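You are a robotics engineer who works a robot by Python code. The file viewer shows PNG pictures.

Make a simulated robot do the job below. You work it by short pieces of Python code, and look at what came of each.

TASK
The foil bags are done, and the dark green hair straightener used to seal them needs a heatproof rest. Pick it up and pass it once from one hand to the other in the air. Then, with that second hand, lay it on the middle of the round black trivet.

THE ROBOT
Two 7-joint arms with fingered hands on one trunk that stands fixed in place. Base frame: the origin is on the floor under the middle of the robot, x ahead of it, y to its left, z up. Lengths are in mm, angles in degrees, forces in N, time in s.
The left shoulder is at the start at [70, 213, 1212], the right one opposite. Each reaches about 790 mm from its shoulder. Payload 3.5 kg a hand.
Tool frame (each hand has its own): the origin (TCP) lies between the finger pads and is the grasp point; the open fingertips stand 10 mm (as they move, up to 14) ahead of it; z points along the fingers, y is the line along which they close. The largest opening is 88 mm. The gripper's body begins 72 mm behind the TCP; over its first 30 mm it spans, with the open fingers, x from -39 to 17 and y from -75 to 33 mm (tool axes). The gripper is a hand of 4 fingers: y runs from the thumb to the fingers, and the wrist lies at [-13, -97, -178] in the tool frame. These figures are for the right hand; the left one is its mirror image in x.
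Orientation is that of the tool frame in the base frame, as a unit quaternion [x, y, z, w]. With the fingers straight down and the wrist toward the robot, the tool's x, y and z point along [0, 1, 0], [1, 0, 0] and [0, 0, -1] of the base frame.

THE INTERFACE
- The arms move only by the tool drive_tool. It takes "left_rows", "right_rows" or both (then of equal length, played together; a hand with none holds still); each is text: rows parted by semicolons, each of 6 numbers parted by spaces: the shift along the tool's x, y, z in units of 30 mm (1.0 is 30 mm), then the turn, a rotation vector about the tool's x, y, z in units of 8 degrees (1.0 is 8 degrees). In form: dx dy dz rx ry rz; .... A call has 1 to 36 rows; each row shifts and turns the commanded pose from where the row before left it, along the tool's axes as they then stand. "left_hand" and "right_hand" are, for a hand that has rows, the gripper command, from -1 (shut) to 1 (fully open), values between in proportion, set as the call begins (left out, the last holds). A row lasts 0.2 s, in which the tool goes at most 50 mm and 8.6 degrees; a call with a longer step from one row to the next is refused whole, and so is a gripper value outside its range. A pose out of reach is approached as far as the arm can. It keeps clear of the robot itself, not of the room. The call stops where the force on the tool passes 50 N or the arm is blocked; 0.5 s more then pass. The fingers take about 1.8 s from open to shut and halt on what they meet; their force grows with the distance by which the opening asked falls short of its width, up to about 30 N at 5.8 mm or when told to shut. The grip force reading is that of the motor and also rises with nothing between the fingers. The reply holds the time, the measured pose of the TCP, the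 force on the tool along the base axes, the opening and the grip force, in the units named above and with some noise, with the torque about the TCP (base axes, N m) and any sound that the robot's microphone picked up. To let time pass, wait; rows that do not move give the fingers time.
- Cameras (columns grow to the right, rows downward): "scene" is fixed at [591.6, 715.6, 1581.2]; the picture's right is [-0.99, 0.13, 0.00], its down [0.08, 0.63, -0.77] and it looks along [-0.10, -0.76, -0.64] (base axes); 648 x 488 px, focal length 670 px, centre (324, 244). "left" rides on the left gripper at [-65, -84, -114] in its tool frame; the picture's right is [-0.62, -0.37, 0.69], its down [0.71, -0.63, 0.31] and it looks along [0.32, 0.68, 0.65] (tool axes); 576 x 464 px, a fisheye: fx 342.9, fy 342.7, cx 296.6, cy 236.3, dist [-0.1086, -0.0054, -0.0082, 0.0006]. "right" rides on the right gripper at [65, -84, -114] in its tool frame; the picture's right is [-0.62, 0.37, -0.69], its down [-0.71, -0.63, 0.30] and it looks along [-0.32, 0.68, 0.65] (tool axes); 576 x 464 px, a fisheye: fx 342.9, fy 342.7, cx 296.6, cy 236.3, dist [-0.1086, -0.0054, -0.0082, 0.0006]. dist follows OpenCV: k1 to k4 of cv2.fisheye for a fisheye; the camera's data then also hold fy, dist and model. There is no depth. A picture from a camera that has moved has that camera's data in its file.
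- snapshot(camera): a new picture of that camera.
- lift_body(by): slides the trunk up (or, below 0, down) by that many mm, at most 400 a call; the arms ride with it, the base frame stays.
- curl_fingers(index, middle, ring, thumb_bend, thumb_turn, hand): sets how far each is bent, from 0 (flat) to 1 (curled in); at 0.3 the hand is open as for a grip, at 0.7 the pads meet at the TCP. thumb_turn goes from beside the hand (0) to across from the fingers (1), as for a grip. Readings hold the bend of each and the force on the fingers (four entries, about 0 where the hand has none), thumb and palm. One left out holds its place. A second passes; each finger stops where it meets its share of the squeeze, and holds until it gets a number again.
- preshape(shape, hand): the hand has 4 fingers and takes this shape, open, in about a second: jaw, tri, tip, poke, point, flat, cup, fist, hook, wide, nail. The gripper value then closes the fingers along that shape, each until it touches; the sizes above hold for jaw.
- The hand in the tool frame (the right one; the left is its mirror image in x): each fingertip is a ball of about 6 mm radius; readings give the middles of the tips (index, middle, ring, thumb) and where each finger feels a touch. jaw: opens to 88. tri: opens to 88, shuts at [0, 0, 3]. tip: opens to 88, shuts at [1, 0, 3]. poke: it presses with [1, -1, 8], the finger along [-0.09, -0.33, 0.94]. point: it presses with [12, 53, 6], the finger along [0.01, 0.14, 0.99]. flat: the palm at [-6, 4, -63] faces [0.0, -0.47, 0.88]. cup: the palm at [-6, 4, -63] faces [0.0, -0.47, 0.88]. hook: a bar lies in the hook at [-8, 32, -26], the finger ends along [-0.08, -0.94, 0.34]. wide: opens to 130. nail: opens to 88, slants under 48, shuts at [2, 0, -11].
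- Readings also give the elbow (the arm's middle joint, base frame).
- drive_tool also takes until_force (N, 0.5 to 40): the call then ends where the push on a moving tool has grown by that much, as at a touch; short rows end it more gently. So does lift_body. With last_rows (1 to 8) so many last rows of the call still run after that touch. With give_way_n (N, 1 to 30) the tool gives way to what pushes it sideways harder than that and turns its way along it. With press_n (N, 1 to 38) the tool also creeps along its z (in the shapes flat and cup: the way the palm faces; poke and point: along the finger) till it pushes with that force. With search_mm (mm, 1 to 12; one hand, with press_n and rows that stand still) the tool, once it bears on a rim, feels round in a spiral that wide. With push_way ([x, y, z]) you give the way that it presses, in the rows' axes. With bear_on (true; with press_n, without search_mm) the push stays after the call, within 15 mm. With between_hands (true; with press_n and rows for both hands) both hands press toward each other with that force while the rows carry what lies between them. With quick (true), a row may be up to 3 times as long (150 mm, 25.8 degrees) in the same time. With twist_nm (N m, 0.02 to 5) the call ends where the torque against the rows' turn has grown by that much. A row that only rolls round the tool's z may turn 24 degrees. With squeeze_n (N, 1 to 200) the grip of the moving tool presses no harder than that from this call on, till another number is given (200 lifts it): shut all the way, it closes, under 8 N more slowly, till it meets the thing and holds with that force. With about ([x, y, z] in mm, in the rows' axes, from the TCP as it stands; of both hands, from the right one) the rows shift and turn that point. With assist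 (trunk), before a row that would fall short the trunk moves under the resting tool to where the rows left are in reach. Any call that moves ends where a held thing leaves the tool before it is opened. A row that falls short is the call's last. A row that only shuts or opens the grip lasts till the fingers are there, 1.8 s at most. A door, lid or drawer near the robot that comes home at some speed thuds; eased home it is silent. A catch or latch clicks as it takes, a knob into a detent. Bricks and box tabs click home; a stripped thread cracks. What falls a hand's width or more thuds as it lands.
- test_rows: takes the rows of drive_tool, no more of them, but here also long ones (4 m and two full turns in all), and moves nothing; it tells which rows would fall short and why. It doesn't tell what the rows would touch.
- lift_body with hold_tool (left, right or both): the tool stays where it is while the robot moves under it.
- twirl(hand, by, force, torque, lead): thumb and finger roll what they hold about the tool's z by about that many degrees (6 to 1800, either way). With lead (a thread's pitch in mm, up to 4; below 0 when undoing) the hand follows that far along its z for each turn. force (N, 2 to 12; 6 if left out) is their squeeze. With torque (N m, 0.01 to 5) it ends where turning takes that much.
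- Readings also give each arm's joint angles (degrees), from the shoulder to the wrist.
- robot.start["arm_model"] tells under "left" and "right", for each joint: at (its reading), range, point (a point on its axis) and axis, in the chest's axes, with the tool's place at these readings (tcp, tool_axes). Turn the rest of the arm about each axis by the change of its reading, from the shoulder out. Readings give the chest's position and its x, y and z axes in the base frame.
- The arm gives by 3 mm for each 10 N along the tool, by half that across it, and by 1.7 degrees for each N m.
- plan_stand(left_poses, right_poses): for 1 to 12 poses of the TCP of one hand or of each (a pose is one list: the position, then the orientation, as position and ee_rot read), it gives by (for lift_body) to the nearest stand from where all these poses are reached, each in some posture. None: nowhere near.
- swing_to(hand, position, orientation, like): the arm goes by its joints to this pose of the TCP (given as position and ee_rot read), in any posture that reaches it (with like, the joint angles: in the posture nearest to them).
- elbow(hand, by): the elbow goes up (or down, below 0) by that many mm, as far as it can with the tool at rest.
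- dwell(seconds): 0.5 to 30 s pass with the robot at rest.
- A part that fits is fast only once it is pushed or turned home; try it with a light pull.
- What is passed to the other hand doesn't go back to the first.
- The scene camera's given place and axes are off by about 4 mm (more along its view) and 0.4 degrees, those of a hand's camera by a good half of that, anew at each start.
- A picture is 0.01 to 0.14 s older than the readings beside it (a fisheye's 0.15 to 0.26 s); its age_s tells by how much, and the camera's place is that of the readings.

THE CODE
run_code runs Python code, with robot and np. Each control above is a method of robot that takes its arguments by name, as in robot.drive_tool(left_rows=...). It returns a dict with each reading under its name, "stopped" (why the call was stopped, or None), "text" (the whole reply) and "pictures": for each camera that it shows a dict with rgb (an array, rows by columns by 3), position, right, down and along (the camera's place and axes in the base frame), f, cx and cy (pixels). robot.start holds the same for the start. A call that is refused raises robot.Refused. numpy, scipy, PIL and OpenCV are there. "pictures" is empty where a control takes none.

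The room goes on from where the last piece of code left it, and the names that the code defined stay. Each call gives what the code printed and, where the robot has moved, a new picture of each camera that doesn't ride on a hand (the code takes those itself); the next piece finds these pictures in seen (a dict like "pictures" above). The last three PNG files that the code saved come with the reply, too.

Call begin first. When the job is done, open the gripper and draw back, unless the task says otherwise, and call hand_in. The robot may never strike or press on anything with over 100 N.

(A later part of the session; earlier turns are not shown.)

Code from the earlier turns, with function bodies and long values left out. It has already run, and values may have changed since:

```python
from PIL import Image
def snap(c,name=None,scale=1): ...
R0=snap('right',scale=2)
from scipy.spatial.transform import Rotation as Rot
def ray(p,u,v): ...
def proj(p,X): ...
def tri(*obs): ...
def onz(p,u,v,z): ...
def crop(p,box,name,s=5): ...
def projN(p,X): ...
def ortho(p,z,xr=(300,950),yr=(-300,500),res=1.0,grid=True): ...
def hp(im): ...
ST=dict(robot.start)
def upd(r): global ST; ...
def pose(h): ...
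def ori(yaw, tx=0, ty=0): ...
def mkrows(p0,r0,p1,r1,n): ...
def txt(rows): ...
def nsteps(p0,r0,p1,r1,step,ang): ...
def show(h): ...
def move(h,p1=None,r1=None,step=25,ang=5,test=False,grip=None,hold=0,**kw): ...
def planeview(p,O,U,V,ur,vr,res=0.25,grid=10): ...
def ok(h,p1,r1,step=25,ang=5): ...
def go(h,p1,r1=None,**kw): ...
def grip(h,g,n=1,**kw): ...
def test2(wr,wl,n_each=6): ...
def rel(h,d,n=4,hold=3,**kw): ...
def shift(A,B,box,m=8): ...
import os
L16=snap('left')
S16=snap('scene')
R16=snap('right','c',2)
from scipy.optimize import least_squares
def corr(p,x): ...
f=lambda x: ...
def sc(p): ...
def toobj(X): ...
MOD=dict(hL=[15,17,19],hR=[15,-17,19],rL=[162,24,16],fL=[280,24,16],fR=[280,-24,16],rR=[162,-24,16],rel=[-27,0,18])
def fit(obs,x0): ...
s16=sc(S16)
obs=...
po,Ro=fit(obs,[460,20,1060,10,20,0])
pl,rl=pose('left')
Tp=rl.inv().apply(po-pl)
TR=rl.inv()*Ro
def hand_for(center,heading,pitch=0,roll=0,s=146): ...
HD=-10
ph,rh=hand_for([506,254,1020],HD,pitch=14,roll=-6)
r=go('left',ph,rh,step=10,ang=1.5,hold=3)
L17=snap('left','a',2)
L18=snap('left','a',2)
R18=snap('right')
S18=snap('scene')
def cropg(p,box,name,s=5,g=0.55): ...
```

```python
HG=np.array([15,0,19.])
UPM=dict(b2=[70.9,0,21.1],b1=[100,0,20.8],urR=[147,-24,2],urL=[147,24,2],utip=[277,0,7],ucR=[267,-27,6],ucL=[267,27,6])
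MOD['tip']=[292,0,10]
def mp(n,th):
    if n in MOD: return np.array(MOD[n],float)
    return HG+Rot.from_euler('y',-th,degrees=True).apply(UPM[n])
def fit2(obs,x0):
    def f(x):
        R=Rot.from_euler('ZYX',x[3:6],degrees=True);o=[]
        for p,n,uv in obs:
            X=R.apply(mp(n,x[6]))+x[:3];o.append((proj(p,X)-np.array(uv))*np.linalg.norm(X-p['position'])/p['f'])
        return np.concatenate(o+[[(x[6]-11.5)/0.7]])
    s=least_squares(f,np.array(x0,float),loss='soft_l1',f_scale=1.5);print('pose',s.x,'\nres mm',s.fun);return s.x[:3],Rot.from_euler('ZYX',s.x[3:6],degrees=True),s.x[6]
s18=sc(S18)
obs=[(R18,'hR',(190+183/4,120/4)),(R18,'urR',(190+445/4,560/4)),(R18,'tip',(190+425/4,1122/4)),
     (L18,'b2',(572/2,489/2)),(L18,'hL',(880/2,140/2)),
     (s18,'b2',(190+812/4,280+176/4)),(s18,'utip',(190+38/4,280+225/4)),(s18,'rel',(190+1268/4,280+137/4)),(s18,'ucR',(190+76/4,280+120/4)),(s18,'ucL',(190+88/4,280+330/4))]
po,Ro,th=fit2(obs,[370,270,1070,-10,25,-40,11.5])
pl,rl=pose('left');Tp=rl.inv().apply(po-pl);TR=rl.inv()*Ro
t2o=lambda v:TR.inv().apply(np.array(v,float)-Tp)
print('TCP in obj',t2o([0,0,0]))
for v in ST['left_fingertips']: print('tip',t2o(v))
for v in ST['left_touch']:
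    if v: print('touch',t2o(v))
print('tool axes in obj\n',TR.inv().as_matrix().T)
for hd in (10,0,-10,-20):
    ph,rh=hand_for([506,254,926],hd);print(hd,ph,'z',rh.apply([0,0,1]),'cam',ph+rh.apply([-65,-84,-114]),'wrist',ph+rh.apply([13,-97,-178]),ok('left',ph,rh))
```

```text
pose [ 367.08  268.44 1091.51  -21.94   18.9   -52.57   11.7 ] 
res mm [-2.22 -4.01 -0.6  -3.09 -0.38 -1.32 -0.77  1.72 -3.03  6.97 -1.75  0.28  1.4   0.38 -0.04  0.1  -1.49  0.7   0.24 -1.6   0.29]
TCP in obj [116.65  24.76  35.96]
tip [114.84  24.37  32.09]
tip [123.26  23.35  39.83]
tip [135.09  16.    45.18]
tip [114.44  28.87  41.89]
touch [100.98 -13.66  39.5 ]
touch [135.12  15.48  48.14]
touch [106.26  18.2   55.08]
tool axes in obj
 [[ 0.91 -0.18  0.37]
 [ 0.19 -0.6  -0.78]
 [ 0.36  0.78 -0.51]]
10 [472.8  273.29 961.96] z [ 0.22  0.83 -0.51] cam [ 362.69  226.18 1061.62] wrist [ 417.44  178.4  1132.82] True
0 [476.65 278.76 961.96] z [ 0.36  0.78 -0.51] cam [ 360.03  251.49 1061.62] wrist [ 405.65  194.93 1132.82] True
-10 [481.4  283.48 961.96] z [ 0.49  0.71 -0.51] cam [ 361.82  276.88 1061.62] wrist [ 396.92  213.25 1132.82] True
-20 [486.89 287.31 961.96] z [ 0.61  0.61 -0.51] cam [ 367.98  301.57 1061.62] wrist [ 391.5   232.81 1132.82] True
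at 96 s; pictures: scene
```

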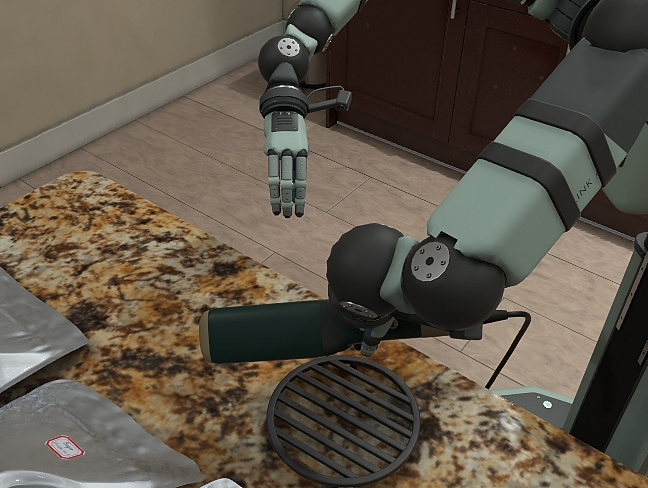

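```python
go('right',[520,-20,1060],ori(85,tx=-25),step=25)
ph,rh=hand_for([506,254,1015],-15,pitch=10,roll=-26)
r=go('left',ph,rh,step=8,ang=2,hold=2);print(ST['left_fingertips'])
L19=snap('left');print('shift',shift(L18,L19,(266,228,304,264)))
if abs(ST['left_opening']-9.4)<4 and ST['left_grip_force']>15:
    ph,rh=hand_for([506,254,986],HD)
    r=go('left',ph,rh,step=8,ang=2,hold=3);print(ST['left_fingertips'])
os.remove('left.png')
L19=snap('left','a',2);print('shift',shift(L18,L19,(266,228,304,264)))
R19=snap('right','c',2);S19=snap('scene','b',2)
```

```text
right t 97.4 pos [520.7, -20.1, 1058.3] q [0.043, 0.975, 0.217, 0.009] F [0.3, -0.4, 0.2] M [0.04, -0.03, -0.01] open 68.3 grip 0.0 ff [0.1, 0.0, 0.1, 0.0, 0.1, 0.0] J [118.6, 29.9, 36.8, 92.5, -19.4, -32.6, -79.4] elb [313.1, -344.9, 1321.6] stopped None
  >> left_touch: [[-7.7, 16.8, -38.4], -, [22.8, -0.8, -5.9], [-0.2, -12.4, -18.3]]
left t 101.2 pos [490.2, 297.0, 1041.7] q [0.957, -0.097, 0.153, -0.228] F [-0.4, -0.5, -4.2] M [0.15, 0.02, 0.0] open 0.3 grip 29.7 ff [9.1, 0.0, 5.3, 0.1, 14.7, 0.0] J [137.4, -11.4, -41.3, 105.0, -55.9, -23.3, -98.4] elb [283.1, 170.8, 1413.8] stopped None
  >> left_touch: [[-6.6, 13.7, -44.8], -, [22.8, 2.5, -6.0], [-0.1, -11.6, -19.7]]
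[[-3.9, 0.2, 2.3], [8.8, -4.8, -1.2], [22.5, 5.0, -5.0], [0.4, -4.1, 0.0]]
shift (-8.0, 6.75, 0.9)
shift (-8.0, 6.75, 0.9)
at 101 s; pictures: scene, a.png, c.png, b.png
```

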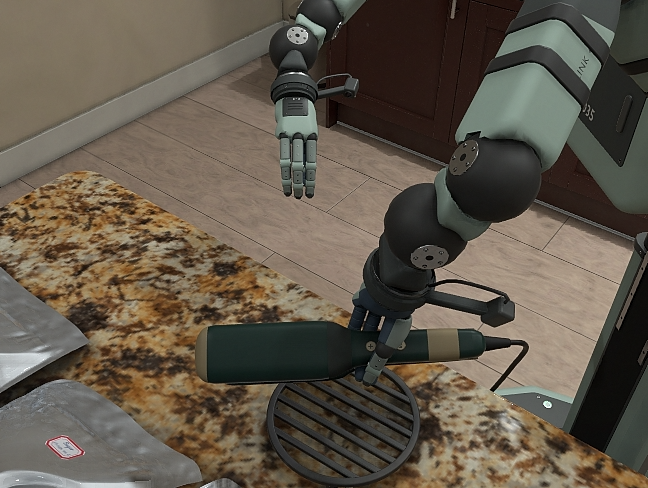

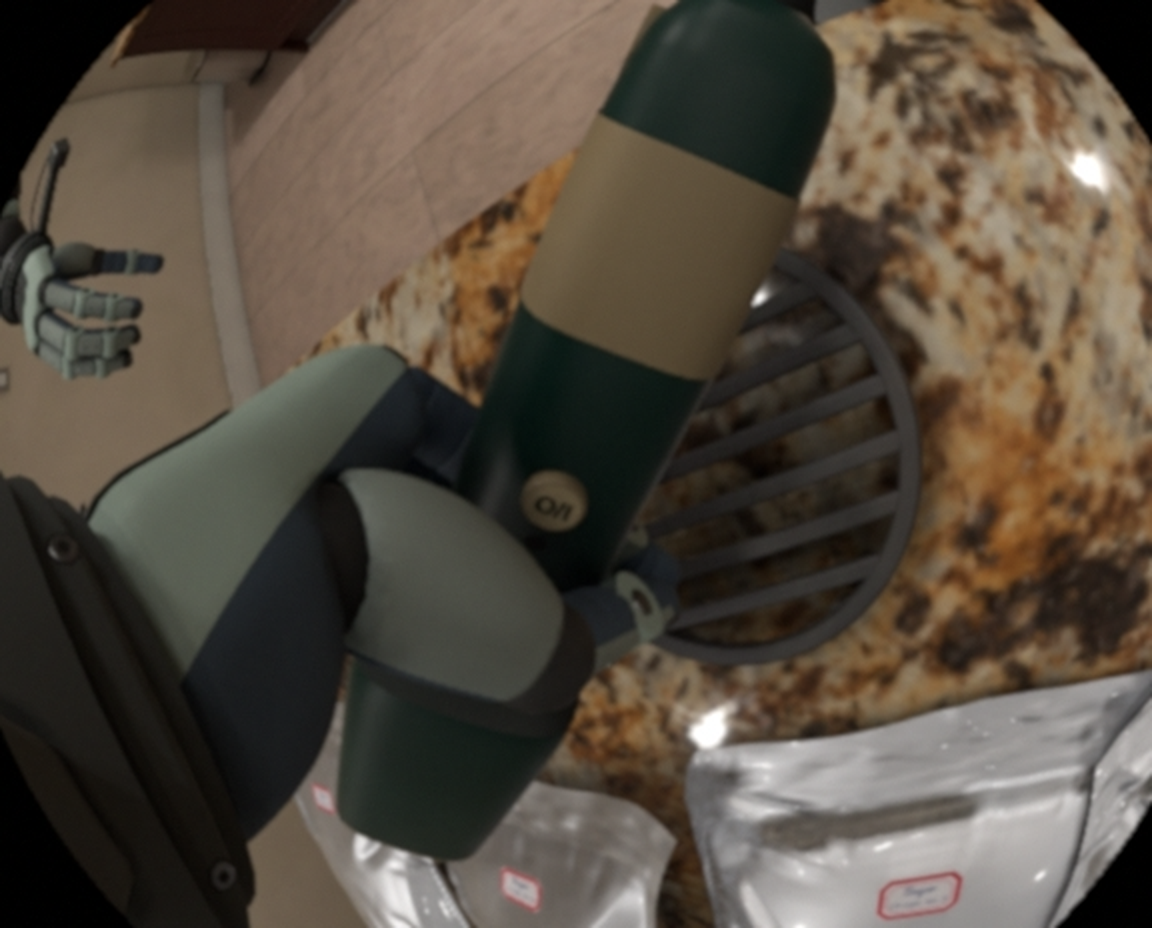

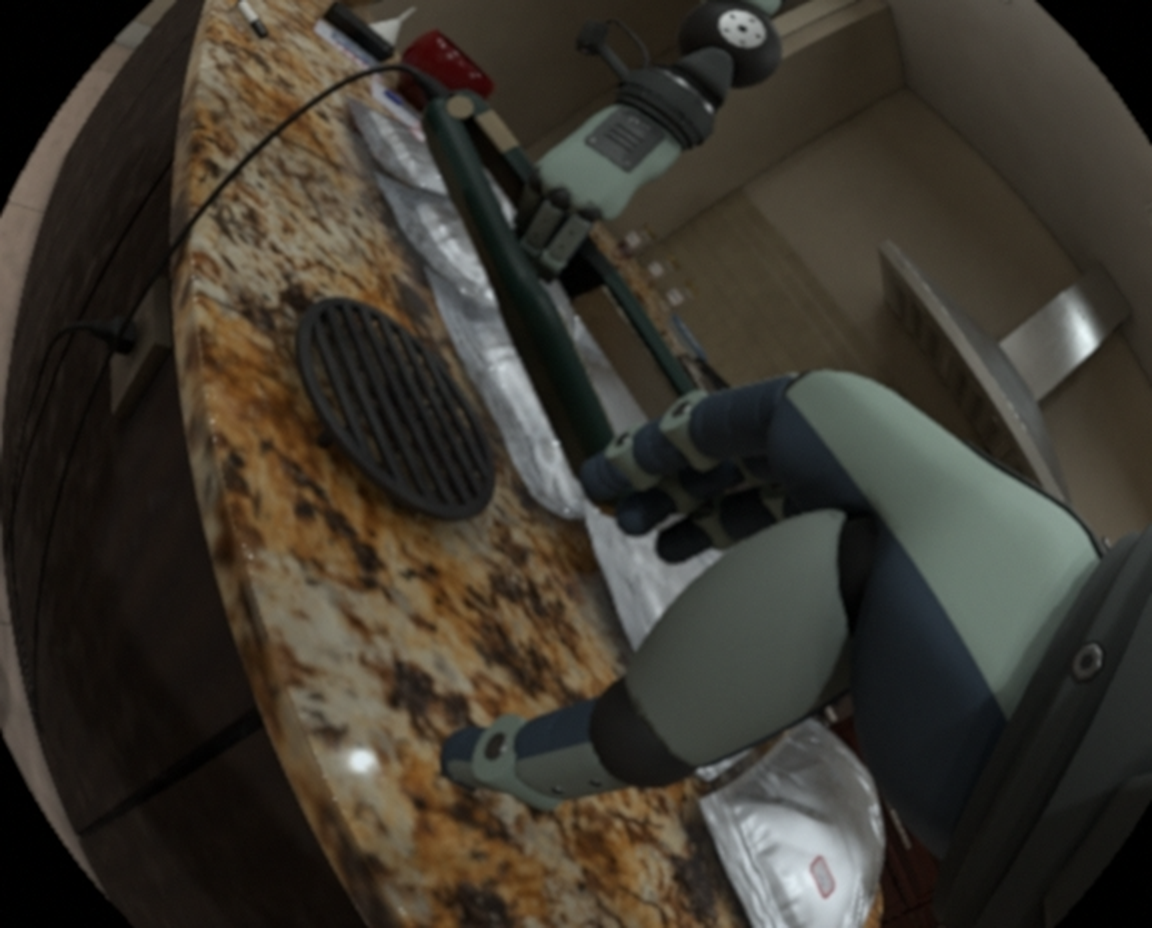

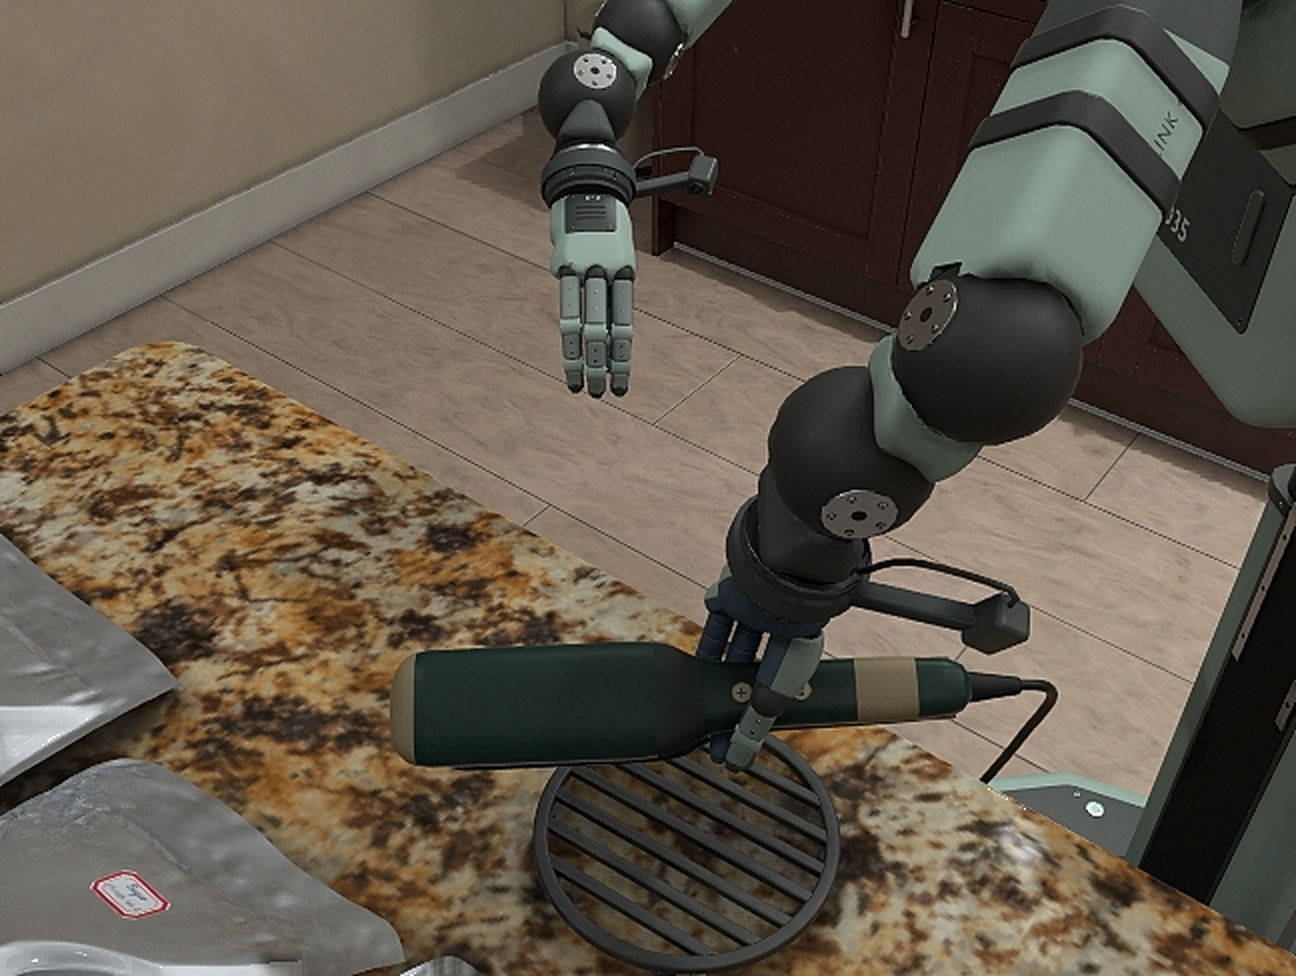

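```python
def camR():
    p=dict(R0);p['position']=np.array([65,-84,-114.]);r=Rot.from_quat(robot.start['right_ee_rot']).inv()
    for k in ('right','down','along'):p[k]=r.apply(R0[k])
    return p
CR=camR()
def onx(p,u,v,x):
    o,d=ray(p,u/2,v/2);return o+d*(x-o[0])/d[0]
for n,pts_ in (('0.30',[(680,413),(622,440)]),('0.39',[(686,407),(620,447)]),('0.59',[(662,438),(594,492)]),('0.64',[(657,436),(596,486)])):
    print(n,[onx(CR,*q,13) for q in pts_])
print('tip .59',proj(CR,[5,18,3])*2,'tip open',proj(CR,[5,49,2])*2)
print('thumb IP open',onx(CR,490,748,8),'thumb IP .57',onx(CR,530,672,8),'thumb MCP open',onx(CR,625,715,2),'MCP .57',onx(CR,635,705,2))
s19=sc(S19)
obs=[(R19,'hR',(461/2,107/2)),(R19,'urR',(606/2,287/2)),
     (L19,'b2',(554/2,502/2)),(s19,'b1',(741/2,692/2)),
     (s19,'b2',(802/2,691/2)),(s19,'utip',(391/2,708/2)),(s19,'rel',(1021/2,685/2)),(s19,'ucR',(415/2,652/2)),(s19,'ucL',(415/2,765/2))]
po,Ro,th=fit2(obs,[370,290,1040,-15,10,-40,11.5])
pl,rl=pose('left');Tp=rl.inv().apply(po-pl);TR=rl.inv()*Ro
print('TCP in obj',t2o([0,0,0]))
for v in ST['left_fingertips']: print('tip',t2o(v))
for v in ST['left_touch']:
    if v: print('touch',t2o(v))
print('tool axes in obj\n',TR.inv().as_matrix().T,ST['left_bend'])
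for hd in (0,-10,-20,-30):
    ph,rh=hand_for([506,254,926],hd);print(hd,ph,'z',rh.apply([0,0,1]),'cam',ph+rh.apply([-65,-84,-114]),'wrist',ph+rh.apply([13,-97,-178]),ok('left',ph,rh))
cropg(R19,(200,30,360,220),'b',6)
cropg(S19,(300,280,460,400),'c',7)
```

```text
0.30 [array([ 13.  ,  34.59, -32.76]), array([ 13.  ,  34.44, -14.85])]
0.39 [array([ 13.  ,  36.24, -33.94]), array([ 13.  ,  31.24, -15.7 ])]
0.59 [array([ 13.  ,  26.44, -30.58]), array([ 13.  ,  15.25, -15.37])]
0.64 [array([ 13.  ,  28.42, -28.35]), array([ 13.  ,  17.53, -14.8 ])]
tip .59 [565.98 529.29] tip open [613.25 449.99]
thumb IP open [  8.   -47.51 -18.72] thumb IP .57 [  8.   -30.42 -18.46] thumb MCP open [  2.   -37.35 -40.21] MCP .57 [  2.   -35.5  -41.48]
pose [ 363.82  279.24 1056.67  -14.75   12.5   -39.46   11.49] 
res mm [-2.75 -4.72 -1.3  -5.09 -0.64  0.69 -0.63  0.87 -1.74  0.23  1.1   0.1  -0.01 -0.34 -1.12  1.38 -1.12 -1.96 -0.01]
TCP in obj [118.14  31.21  39.75]
tip [115.63  34.27  37.54]
tip [124.51  29.52  47.4 ]
tip [137.25  18.24  44.52]
tip [117.64  32.75  43.54]
touch [ 97.17 -11.18  38.67]
touch [136.6   18.3   47.15]
touch [107.73  18.87  55.93]
tool axes in obj
 [[ 0.89 -0.29  0.34]
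 [ 0.21 -0.4  -0.89]
 [ 0.4   0.87 -0.3 ]] [0.71, 0.74, 0.72, 0.66, 1.0]
0 [478.14 285.21 965.75] z [ 0.4   0.87 -0.3 ] cam [ 356.88  239.55 1052.28] wrist [ 398.08  166.43 1109.76] True
-10 [483.99 289.58 965.75] z [ 0.55  0.78 -0.3 ] cam [ 356.64  265.67 1052.28] wrist [ 384.51  186.5  1109.76] True
-20 [490.5  292.86 965.75] z [ 0.67  0.68 -0.3 ] cam [ 360.93  291.42 1052.28] wrist [ 374.63  208.62 1109.76] True
-30 [497.48 294.96 965.75] z [ 0.78  0.55 -0.3 ] cam [ 369.63  316.05 1052.28] wrist [ 368.75  232.12 1109.76] True
at 101 s; pictures: scene, b.png, c.png
```

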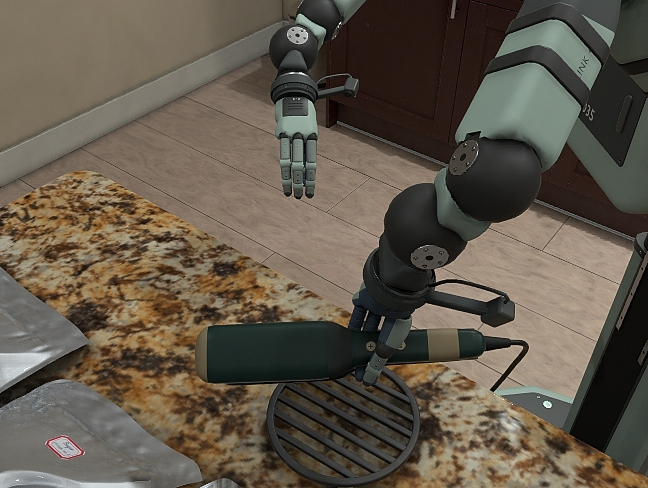

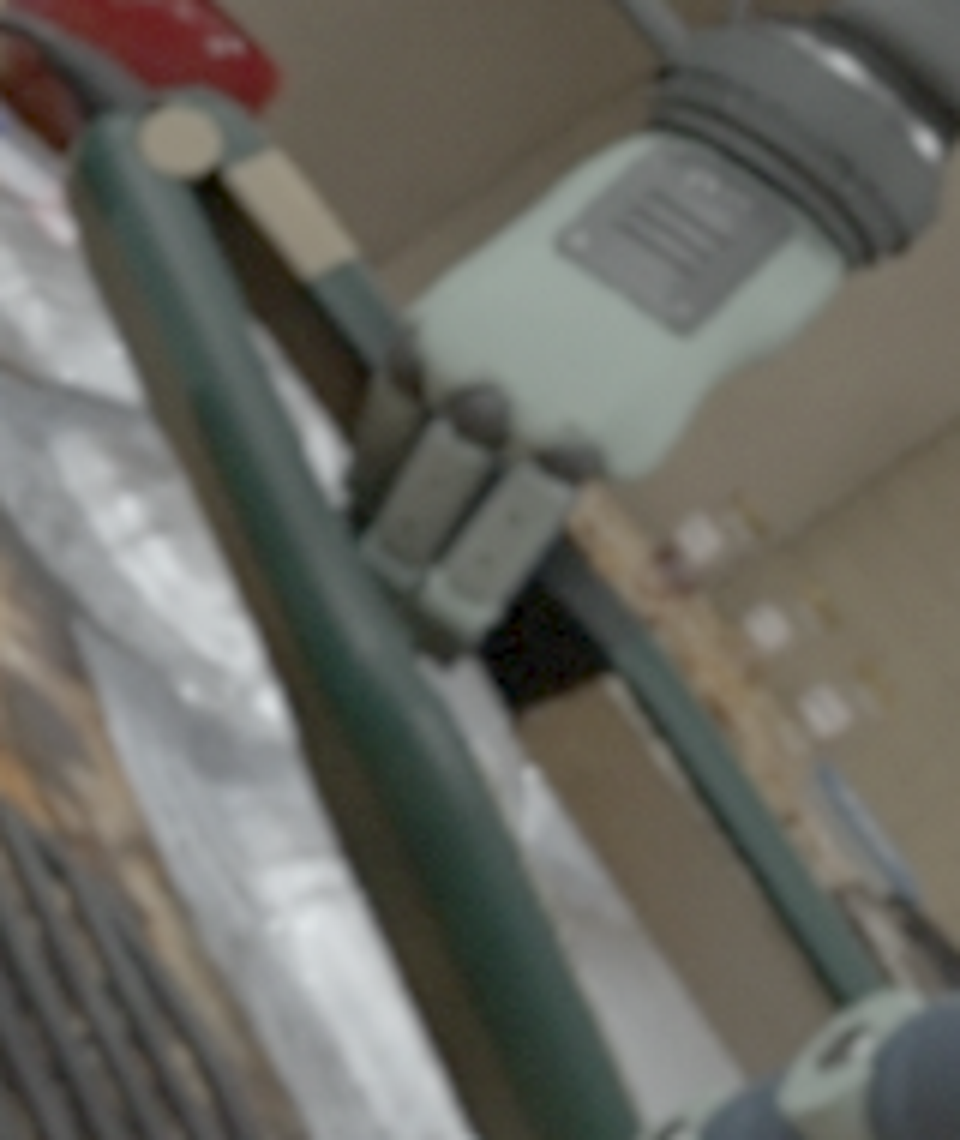

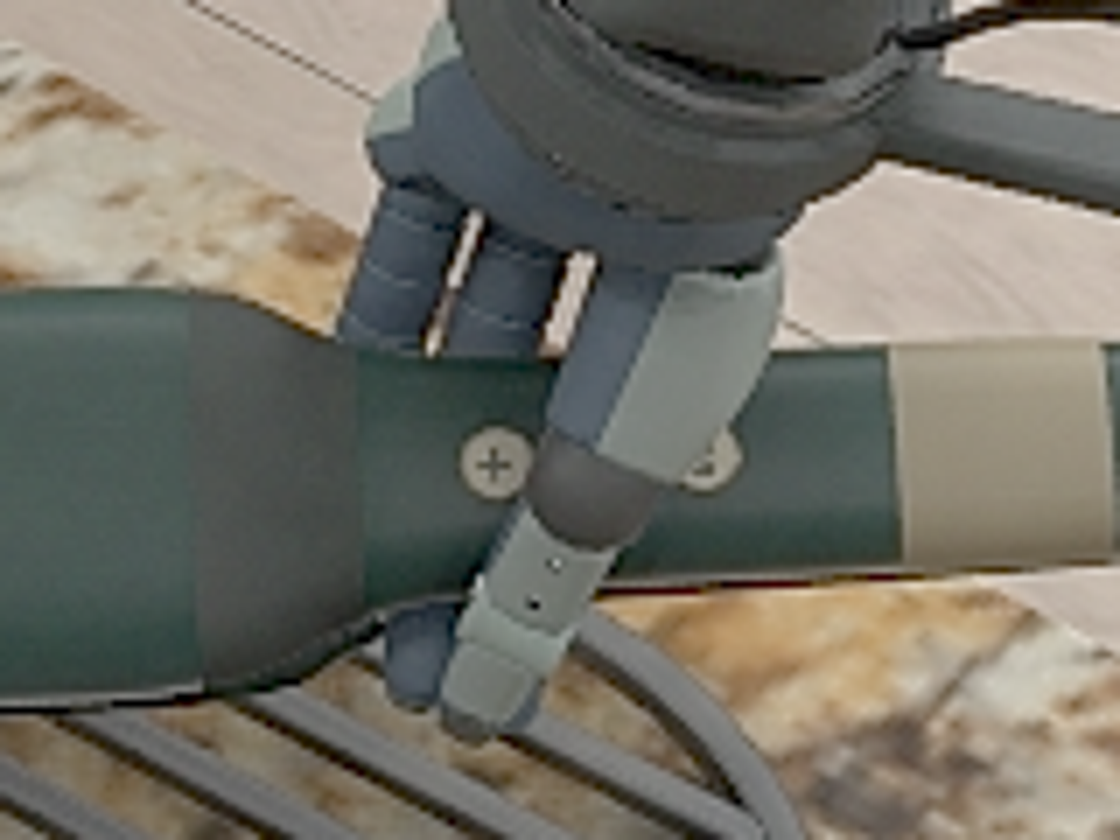

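```python
HD=-15
ph,rh=hand_for([506,254,976],HD)
r=go('left',ph,rh,step=8,ang=2,hold=3);print(ST['left_fingertips'],ST['left_bend'])
L20=snap('left','a',2);print('shift',shift(L19,L20,(258,233,296,269)))
R20=snap('right','c',2);S20=snap('scene','b',2)
```

```text
left t 108.1 pos [490.9, 290.9, 1016.8] q [0.796, -0.131, 0.299, -0.509] F [0.1, 0.8, -5.4] M [0.04, 0.12, 0.1] open 0.3 grip 29.4 ff [1.3, 0.1, 6.1, 0.0, 3.4, 1.8] J [143.4, -3.2, 7.9, 127.5, 25.8, 15.7, -109.1] elb [267.6, 192.2, 1430.6] stopped None
  >> left_touch: [[-6.6, 12.6, -54.8], -, [22.6, 3.2, -5.5], [0.2, -10.7, -27.2]]
[[-5.2, -1.1, 1.7], [7.8, -5.3, 0.1], [22.1, 5.9, -4.1], [-0.3, -3.0, 1.4]] [0.71, 0.74, 0.71, 0.69, 1.0]
shift (7.5, 7.5, 0.32)
at 108 s; pictures: scene, a.png, c.png, b.png
```

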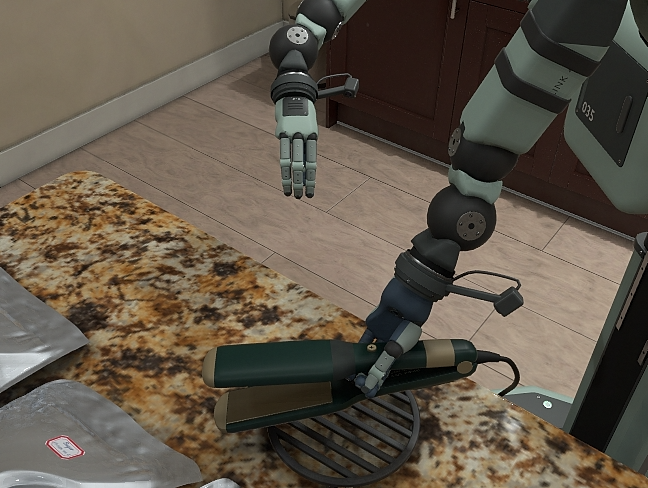

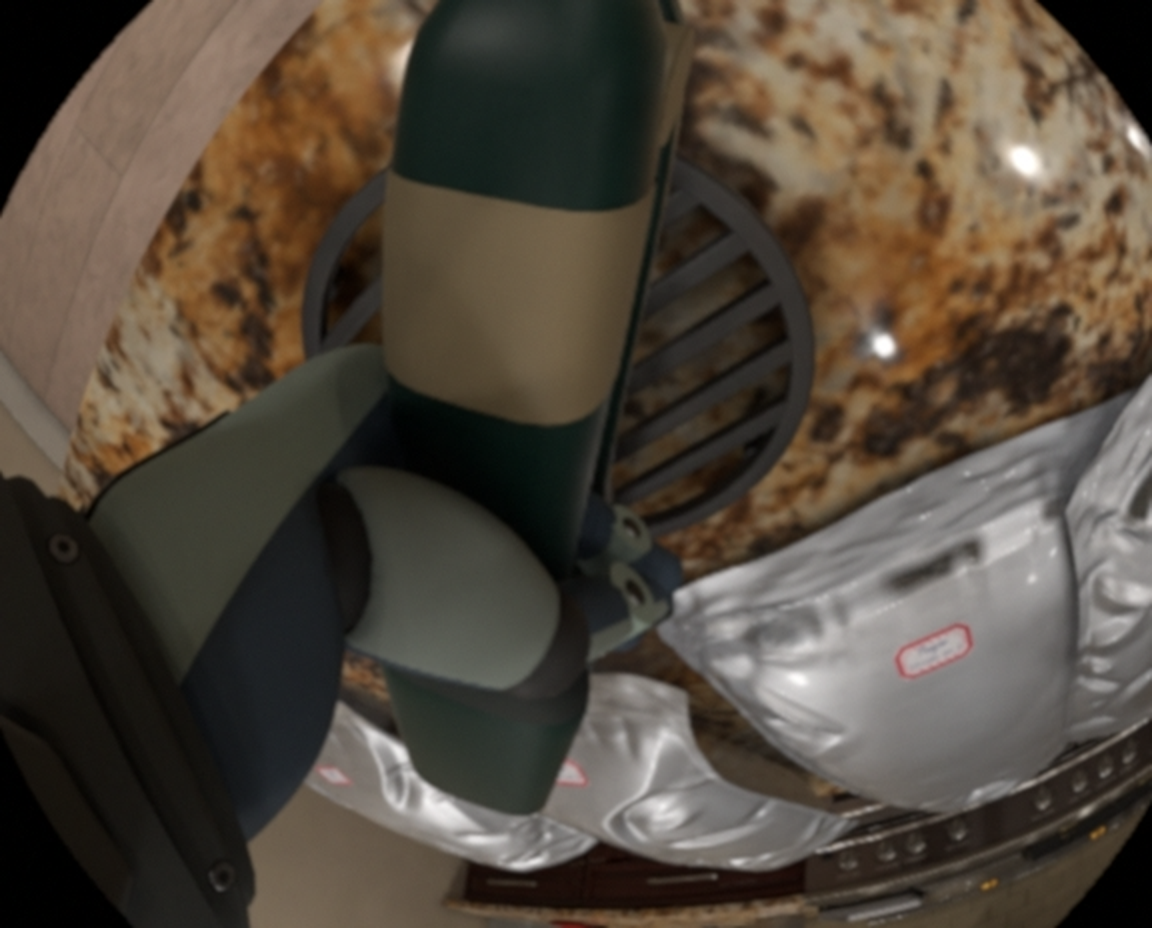

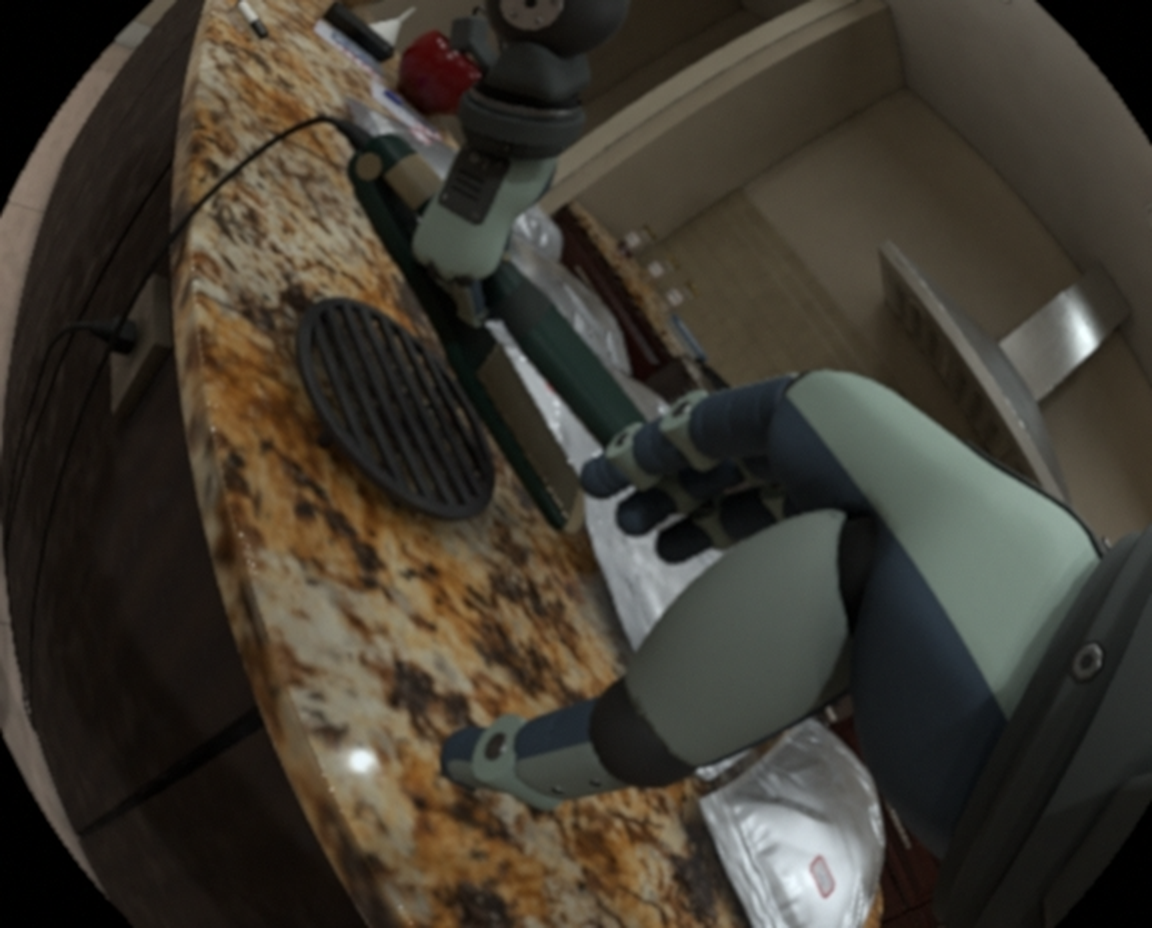

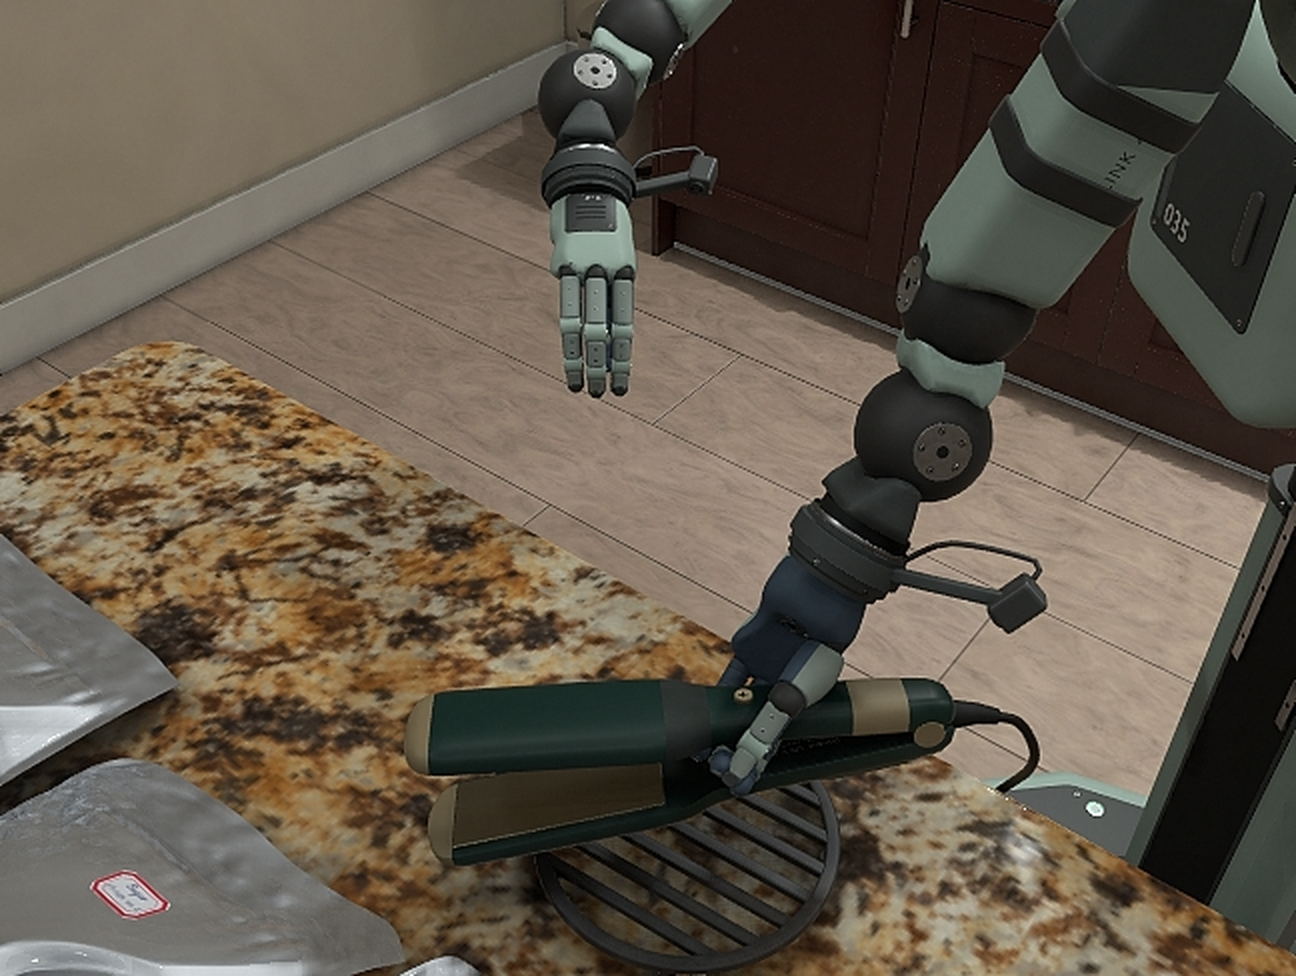

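```python
s20=sc(S20)
obs=[(R20,'hR',(368/2,167/2)),(R20,'rR',(478/2,373/2)),(R20,'rL',(498/2,345/2)),(R20,'fR',(568/2,518/2)),
     (s20,'b1',(743/2,694/2)),(s20,'hL',(929/2,735/2)),(s20,'rL',(664/2,805/2)),(s20,'fL',(452/2,845/2)),
     (s20,'utip',(405/2,735/2)),(s20,'rel',(999/2,716/2)),(L20,'hL',(679/2,80/2))]
po,Ro,th=fit2(obs,[370,290,980,-15,0,0,11.5])
pl,rl=pose('left');Tp=rl.inv().apply(po-pl);TR=rl.inv()*Ro
print('TCP in obj',t2o([0,0,0]),'centre',po+Ro.apply([146,0,0]))
for v in ST['left_fingertips']: print('tip',t2o(v))
for v in ST['left_touch']:
    if v: print('touch',t2o(v))
print('tool axes in obj\n',TR.inv().as_matrix().T,ST['left_bend'],ST['left_touch'])
cropg(R20,(165,50,325,280),'b',5)
cropg(S20,(310,300,490,420),'c',7)
```

```text
pose [ 360.27  267.81 1003.38   -2.31   11.27    7.02   11.26] 
res mm [-1.7  -3.42 -1.24 -3.05 -1.47 -3.52  0.83  0.71 -1.57  1.97 -0.06  2.44 -1.19  0.04 -1.62  0.72  1.78 -0.98 -0.55 -6.89 -0.57  3.25 -0.35]
TCP in obj [124.47  32.82  34.74] centre [503.34 262.05 974.84]
tip [121.46  36.82  32.29]
tip [128.67  32.51  43.18]
tip [139.59  17.4   43.34]
tip [124.28  35.59  36.56]
touch [ 88.89 -11.19  36.21]
touch [138.3   17.64  46.13]
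touch [104.49  18.74  50.76]
tool axes in obj
 [[ 0.72 -0.42  0.55]
 [ 0.29 -0.54 -0.79]
 [ 0.63  0.73 -0.27]] [0.71, 0.74, 0.71, 0.69, 1.0] [[-6.6, 12.6, -54.8], None, [22.6, 3.2, -5.5], [0.2, -10.7, -27.2]]
at 108 s; pictures: b.png, c.png
```

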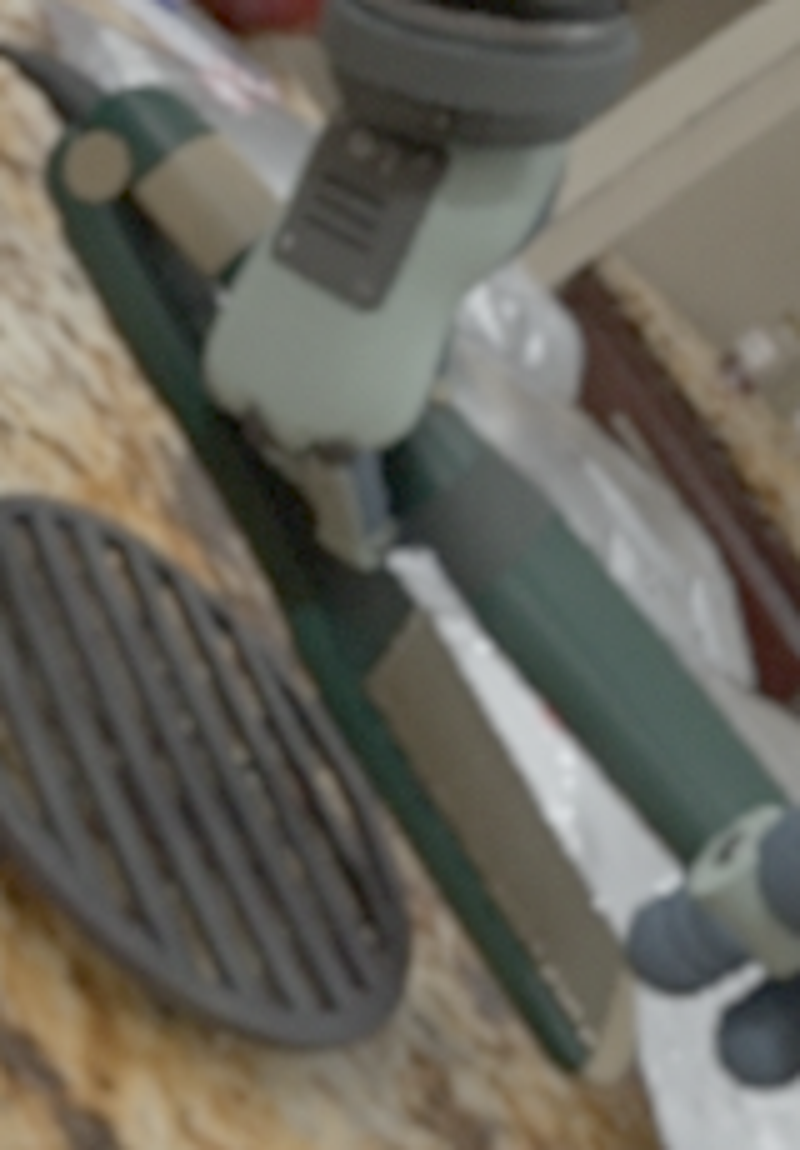

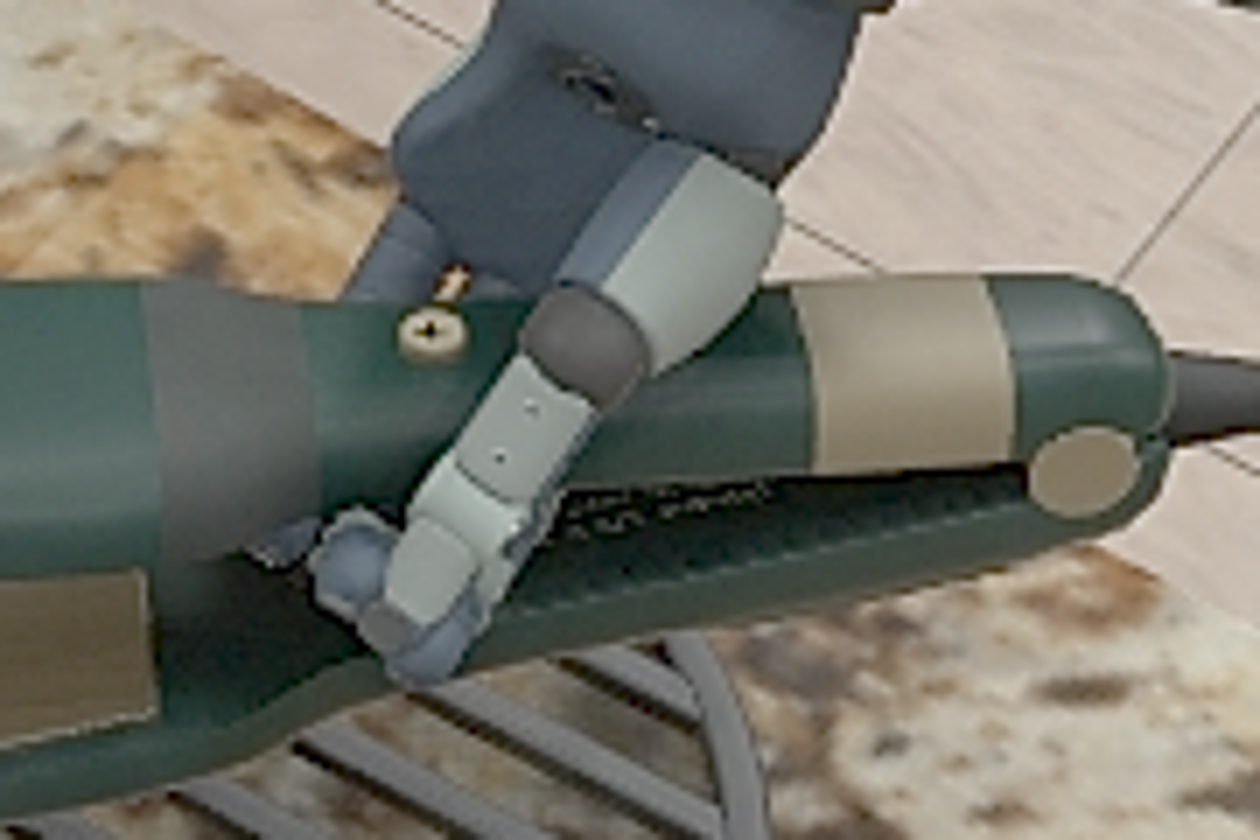

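```python
HD=-12
ph,rh=hand_for([507,255,966],HD,pitch=5,roll=2)
r=go('left',ph,rh,step=5,ang=1.5,hold=2)
ph,rh=hand_for([507,255,946],HD,pitch=5,roll=2)
r=go('left',ph,rh,step=4,ang=1.5,hold=4);print(ST['left_fingertips'],ST['left_bend'],r.get('left_mean force'))
L21=snap('left','a',2)
R21=snap('right','c',2);S21=snap('scene','b',2)
```

```text
left t 110.5 pos [494.2, 288.9, 1003.2] q [0.792, -0.15, 0.382, -0.452] F [-0.4, 0.0, -3.5] M [0.09, 0.2, 0.11] open 0.3 grip 29.7 ff [1.0, 0.7, 7.0, 0.0, 5.2, 2.7] J [142.1, 6.9, 4.1, 131.5, 16.3, 31.1, -123.7] elb [274.3, 243.7, 1425.0] stopped None
  >> left_touch: [[-6.2, 14.1, -54.0], [11.2, 18.4, -45.9], [22.7, 4.3, -5.3], [-0.1, -10.5, -28.0]]
left t 112.6 pos [495.5, 290.3, 985.3] q [0.794, -0.153, 0.383, -0.447] F [0.1, -0.4, -2.7] M [0.08, 0.27, 0.05] open 0.3 grip 30.5 ff [0.7, 1.2, 7.8, 0.0, 5.5, 2.7] J [138.2, 7.4, 3.7, 130.1, 15.1, 33.7, -124.8] elb [287.6, 250.2, 1411.4] stopped None
  >> left_touch: [[-5.0, 13.4, -54.3], [11.6, 17.6, -46.2], [22.9, 4.8, -5.0], [-0.2, -11.6, -28.5]]
[[-5.2, -0.9, 2.6], [8.9, -5.9, -0.8], [21.9, 8.2, -4.1], [-0.3, -3.0, 1.4]] [0.71, 0.74, 0.71, 0.7, 1.0] [-0.19, -0.66, -2.92]
at 113 s; pictures: scene, a.png, c.png, b.png
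```

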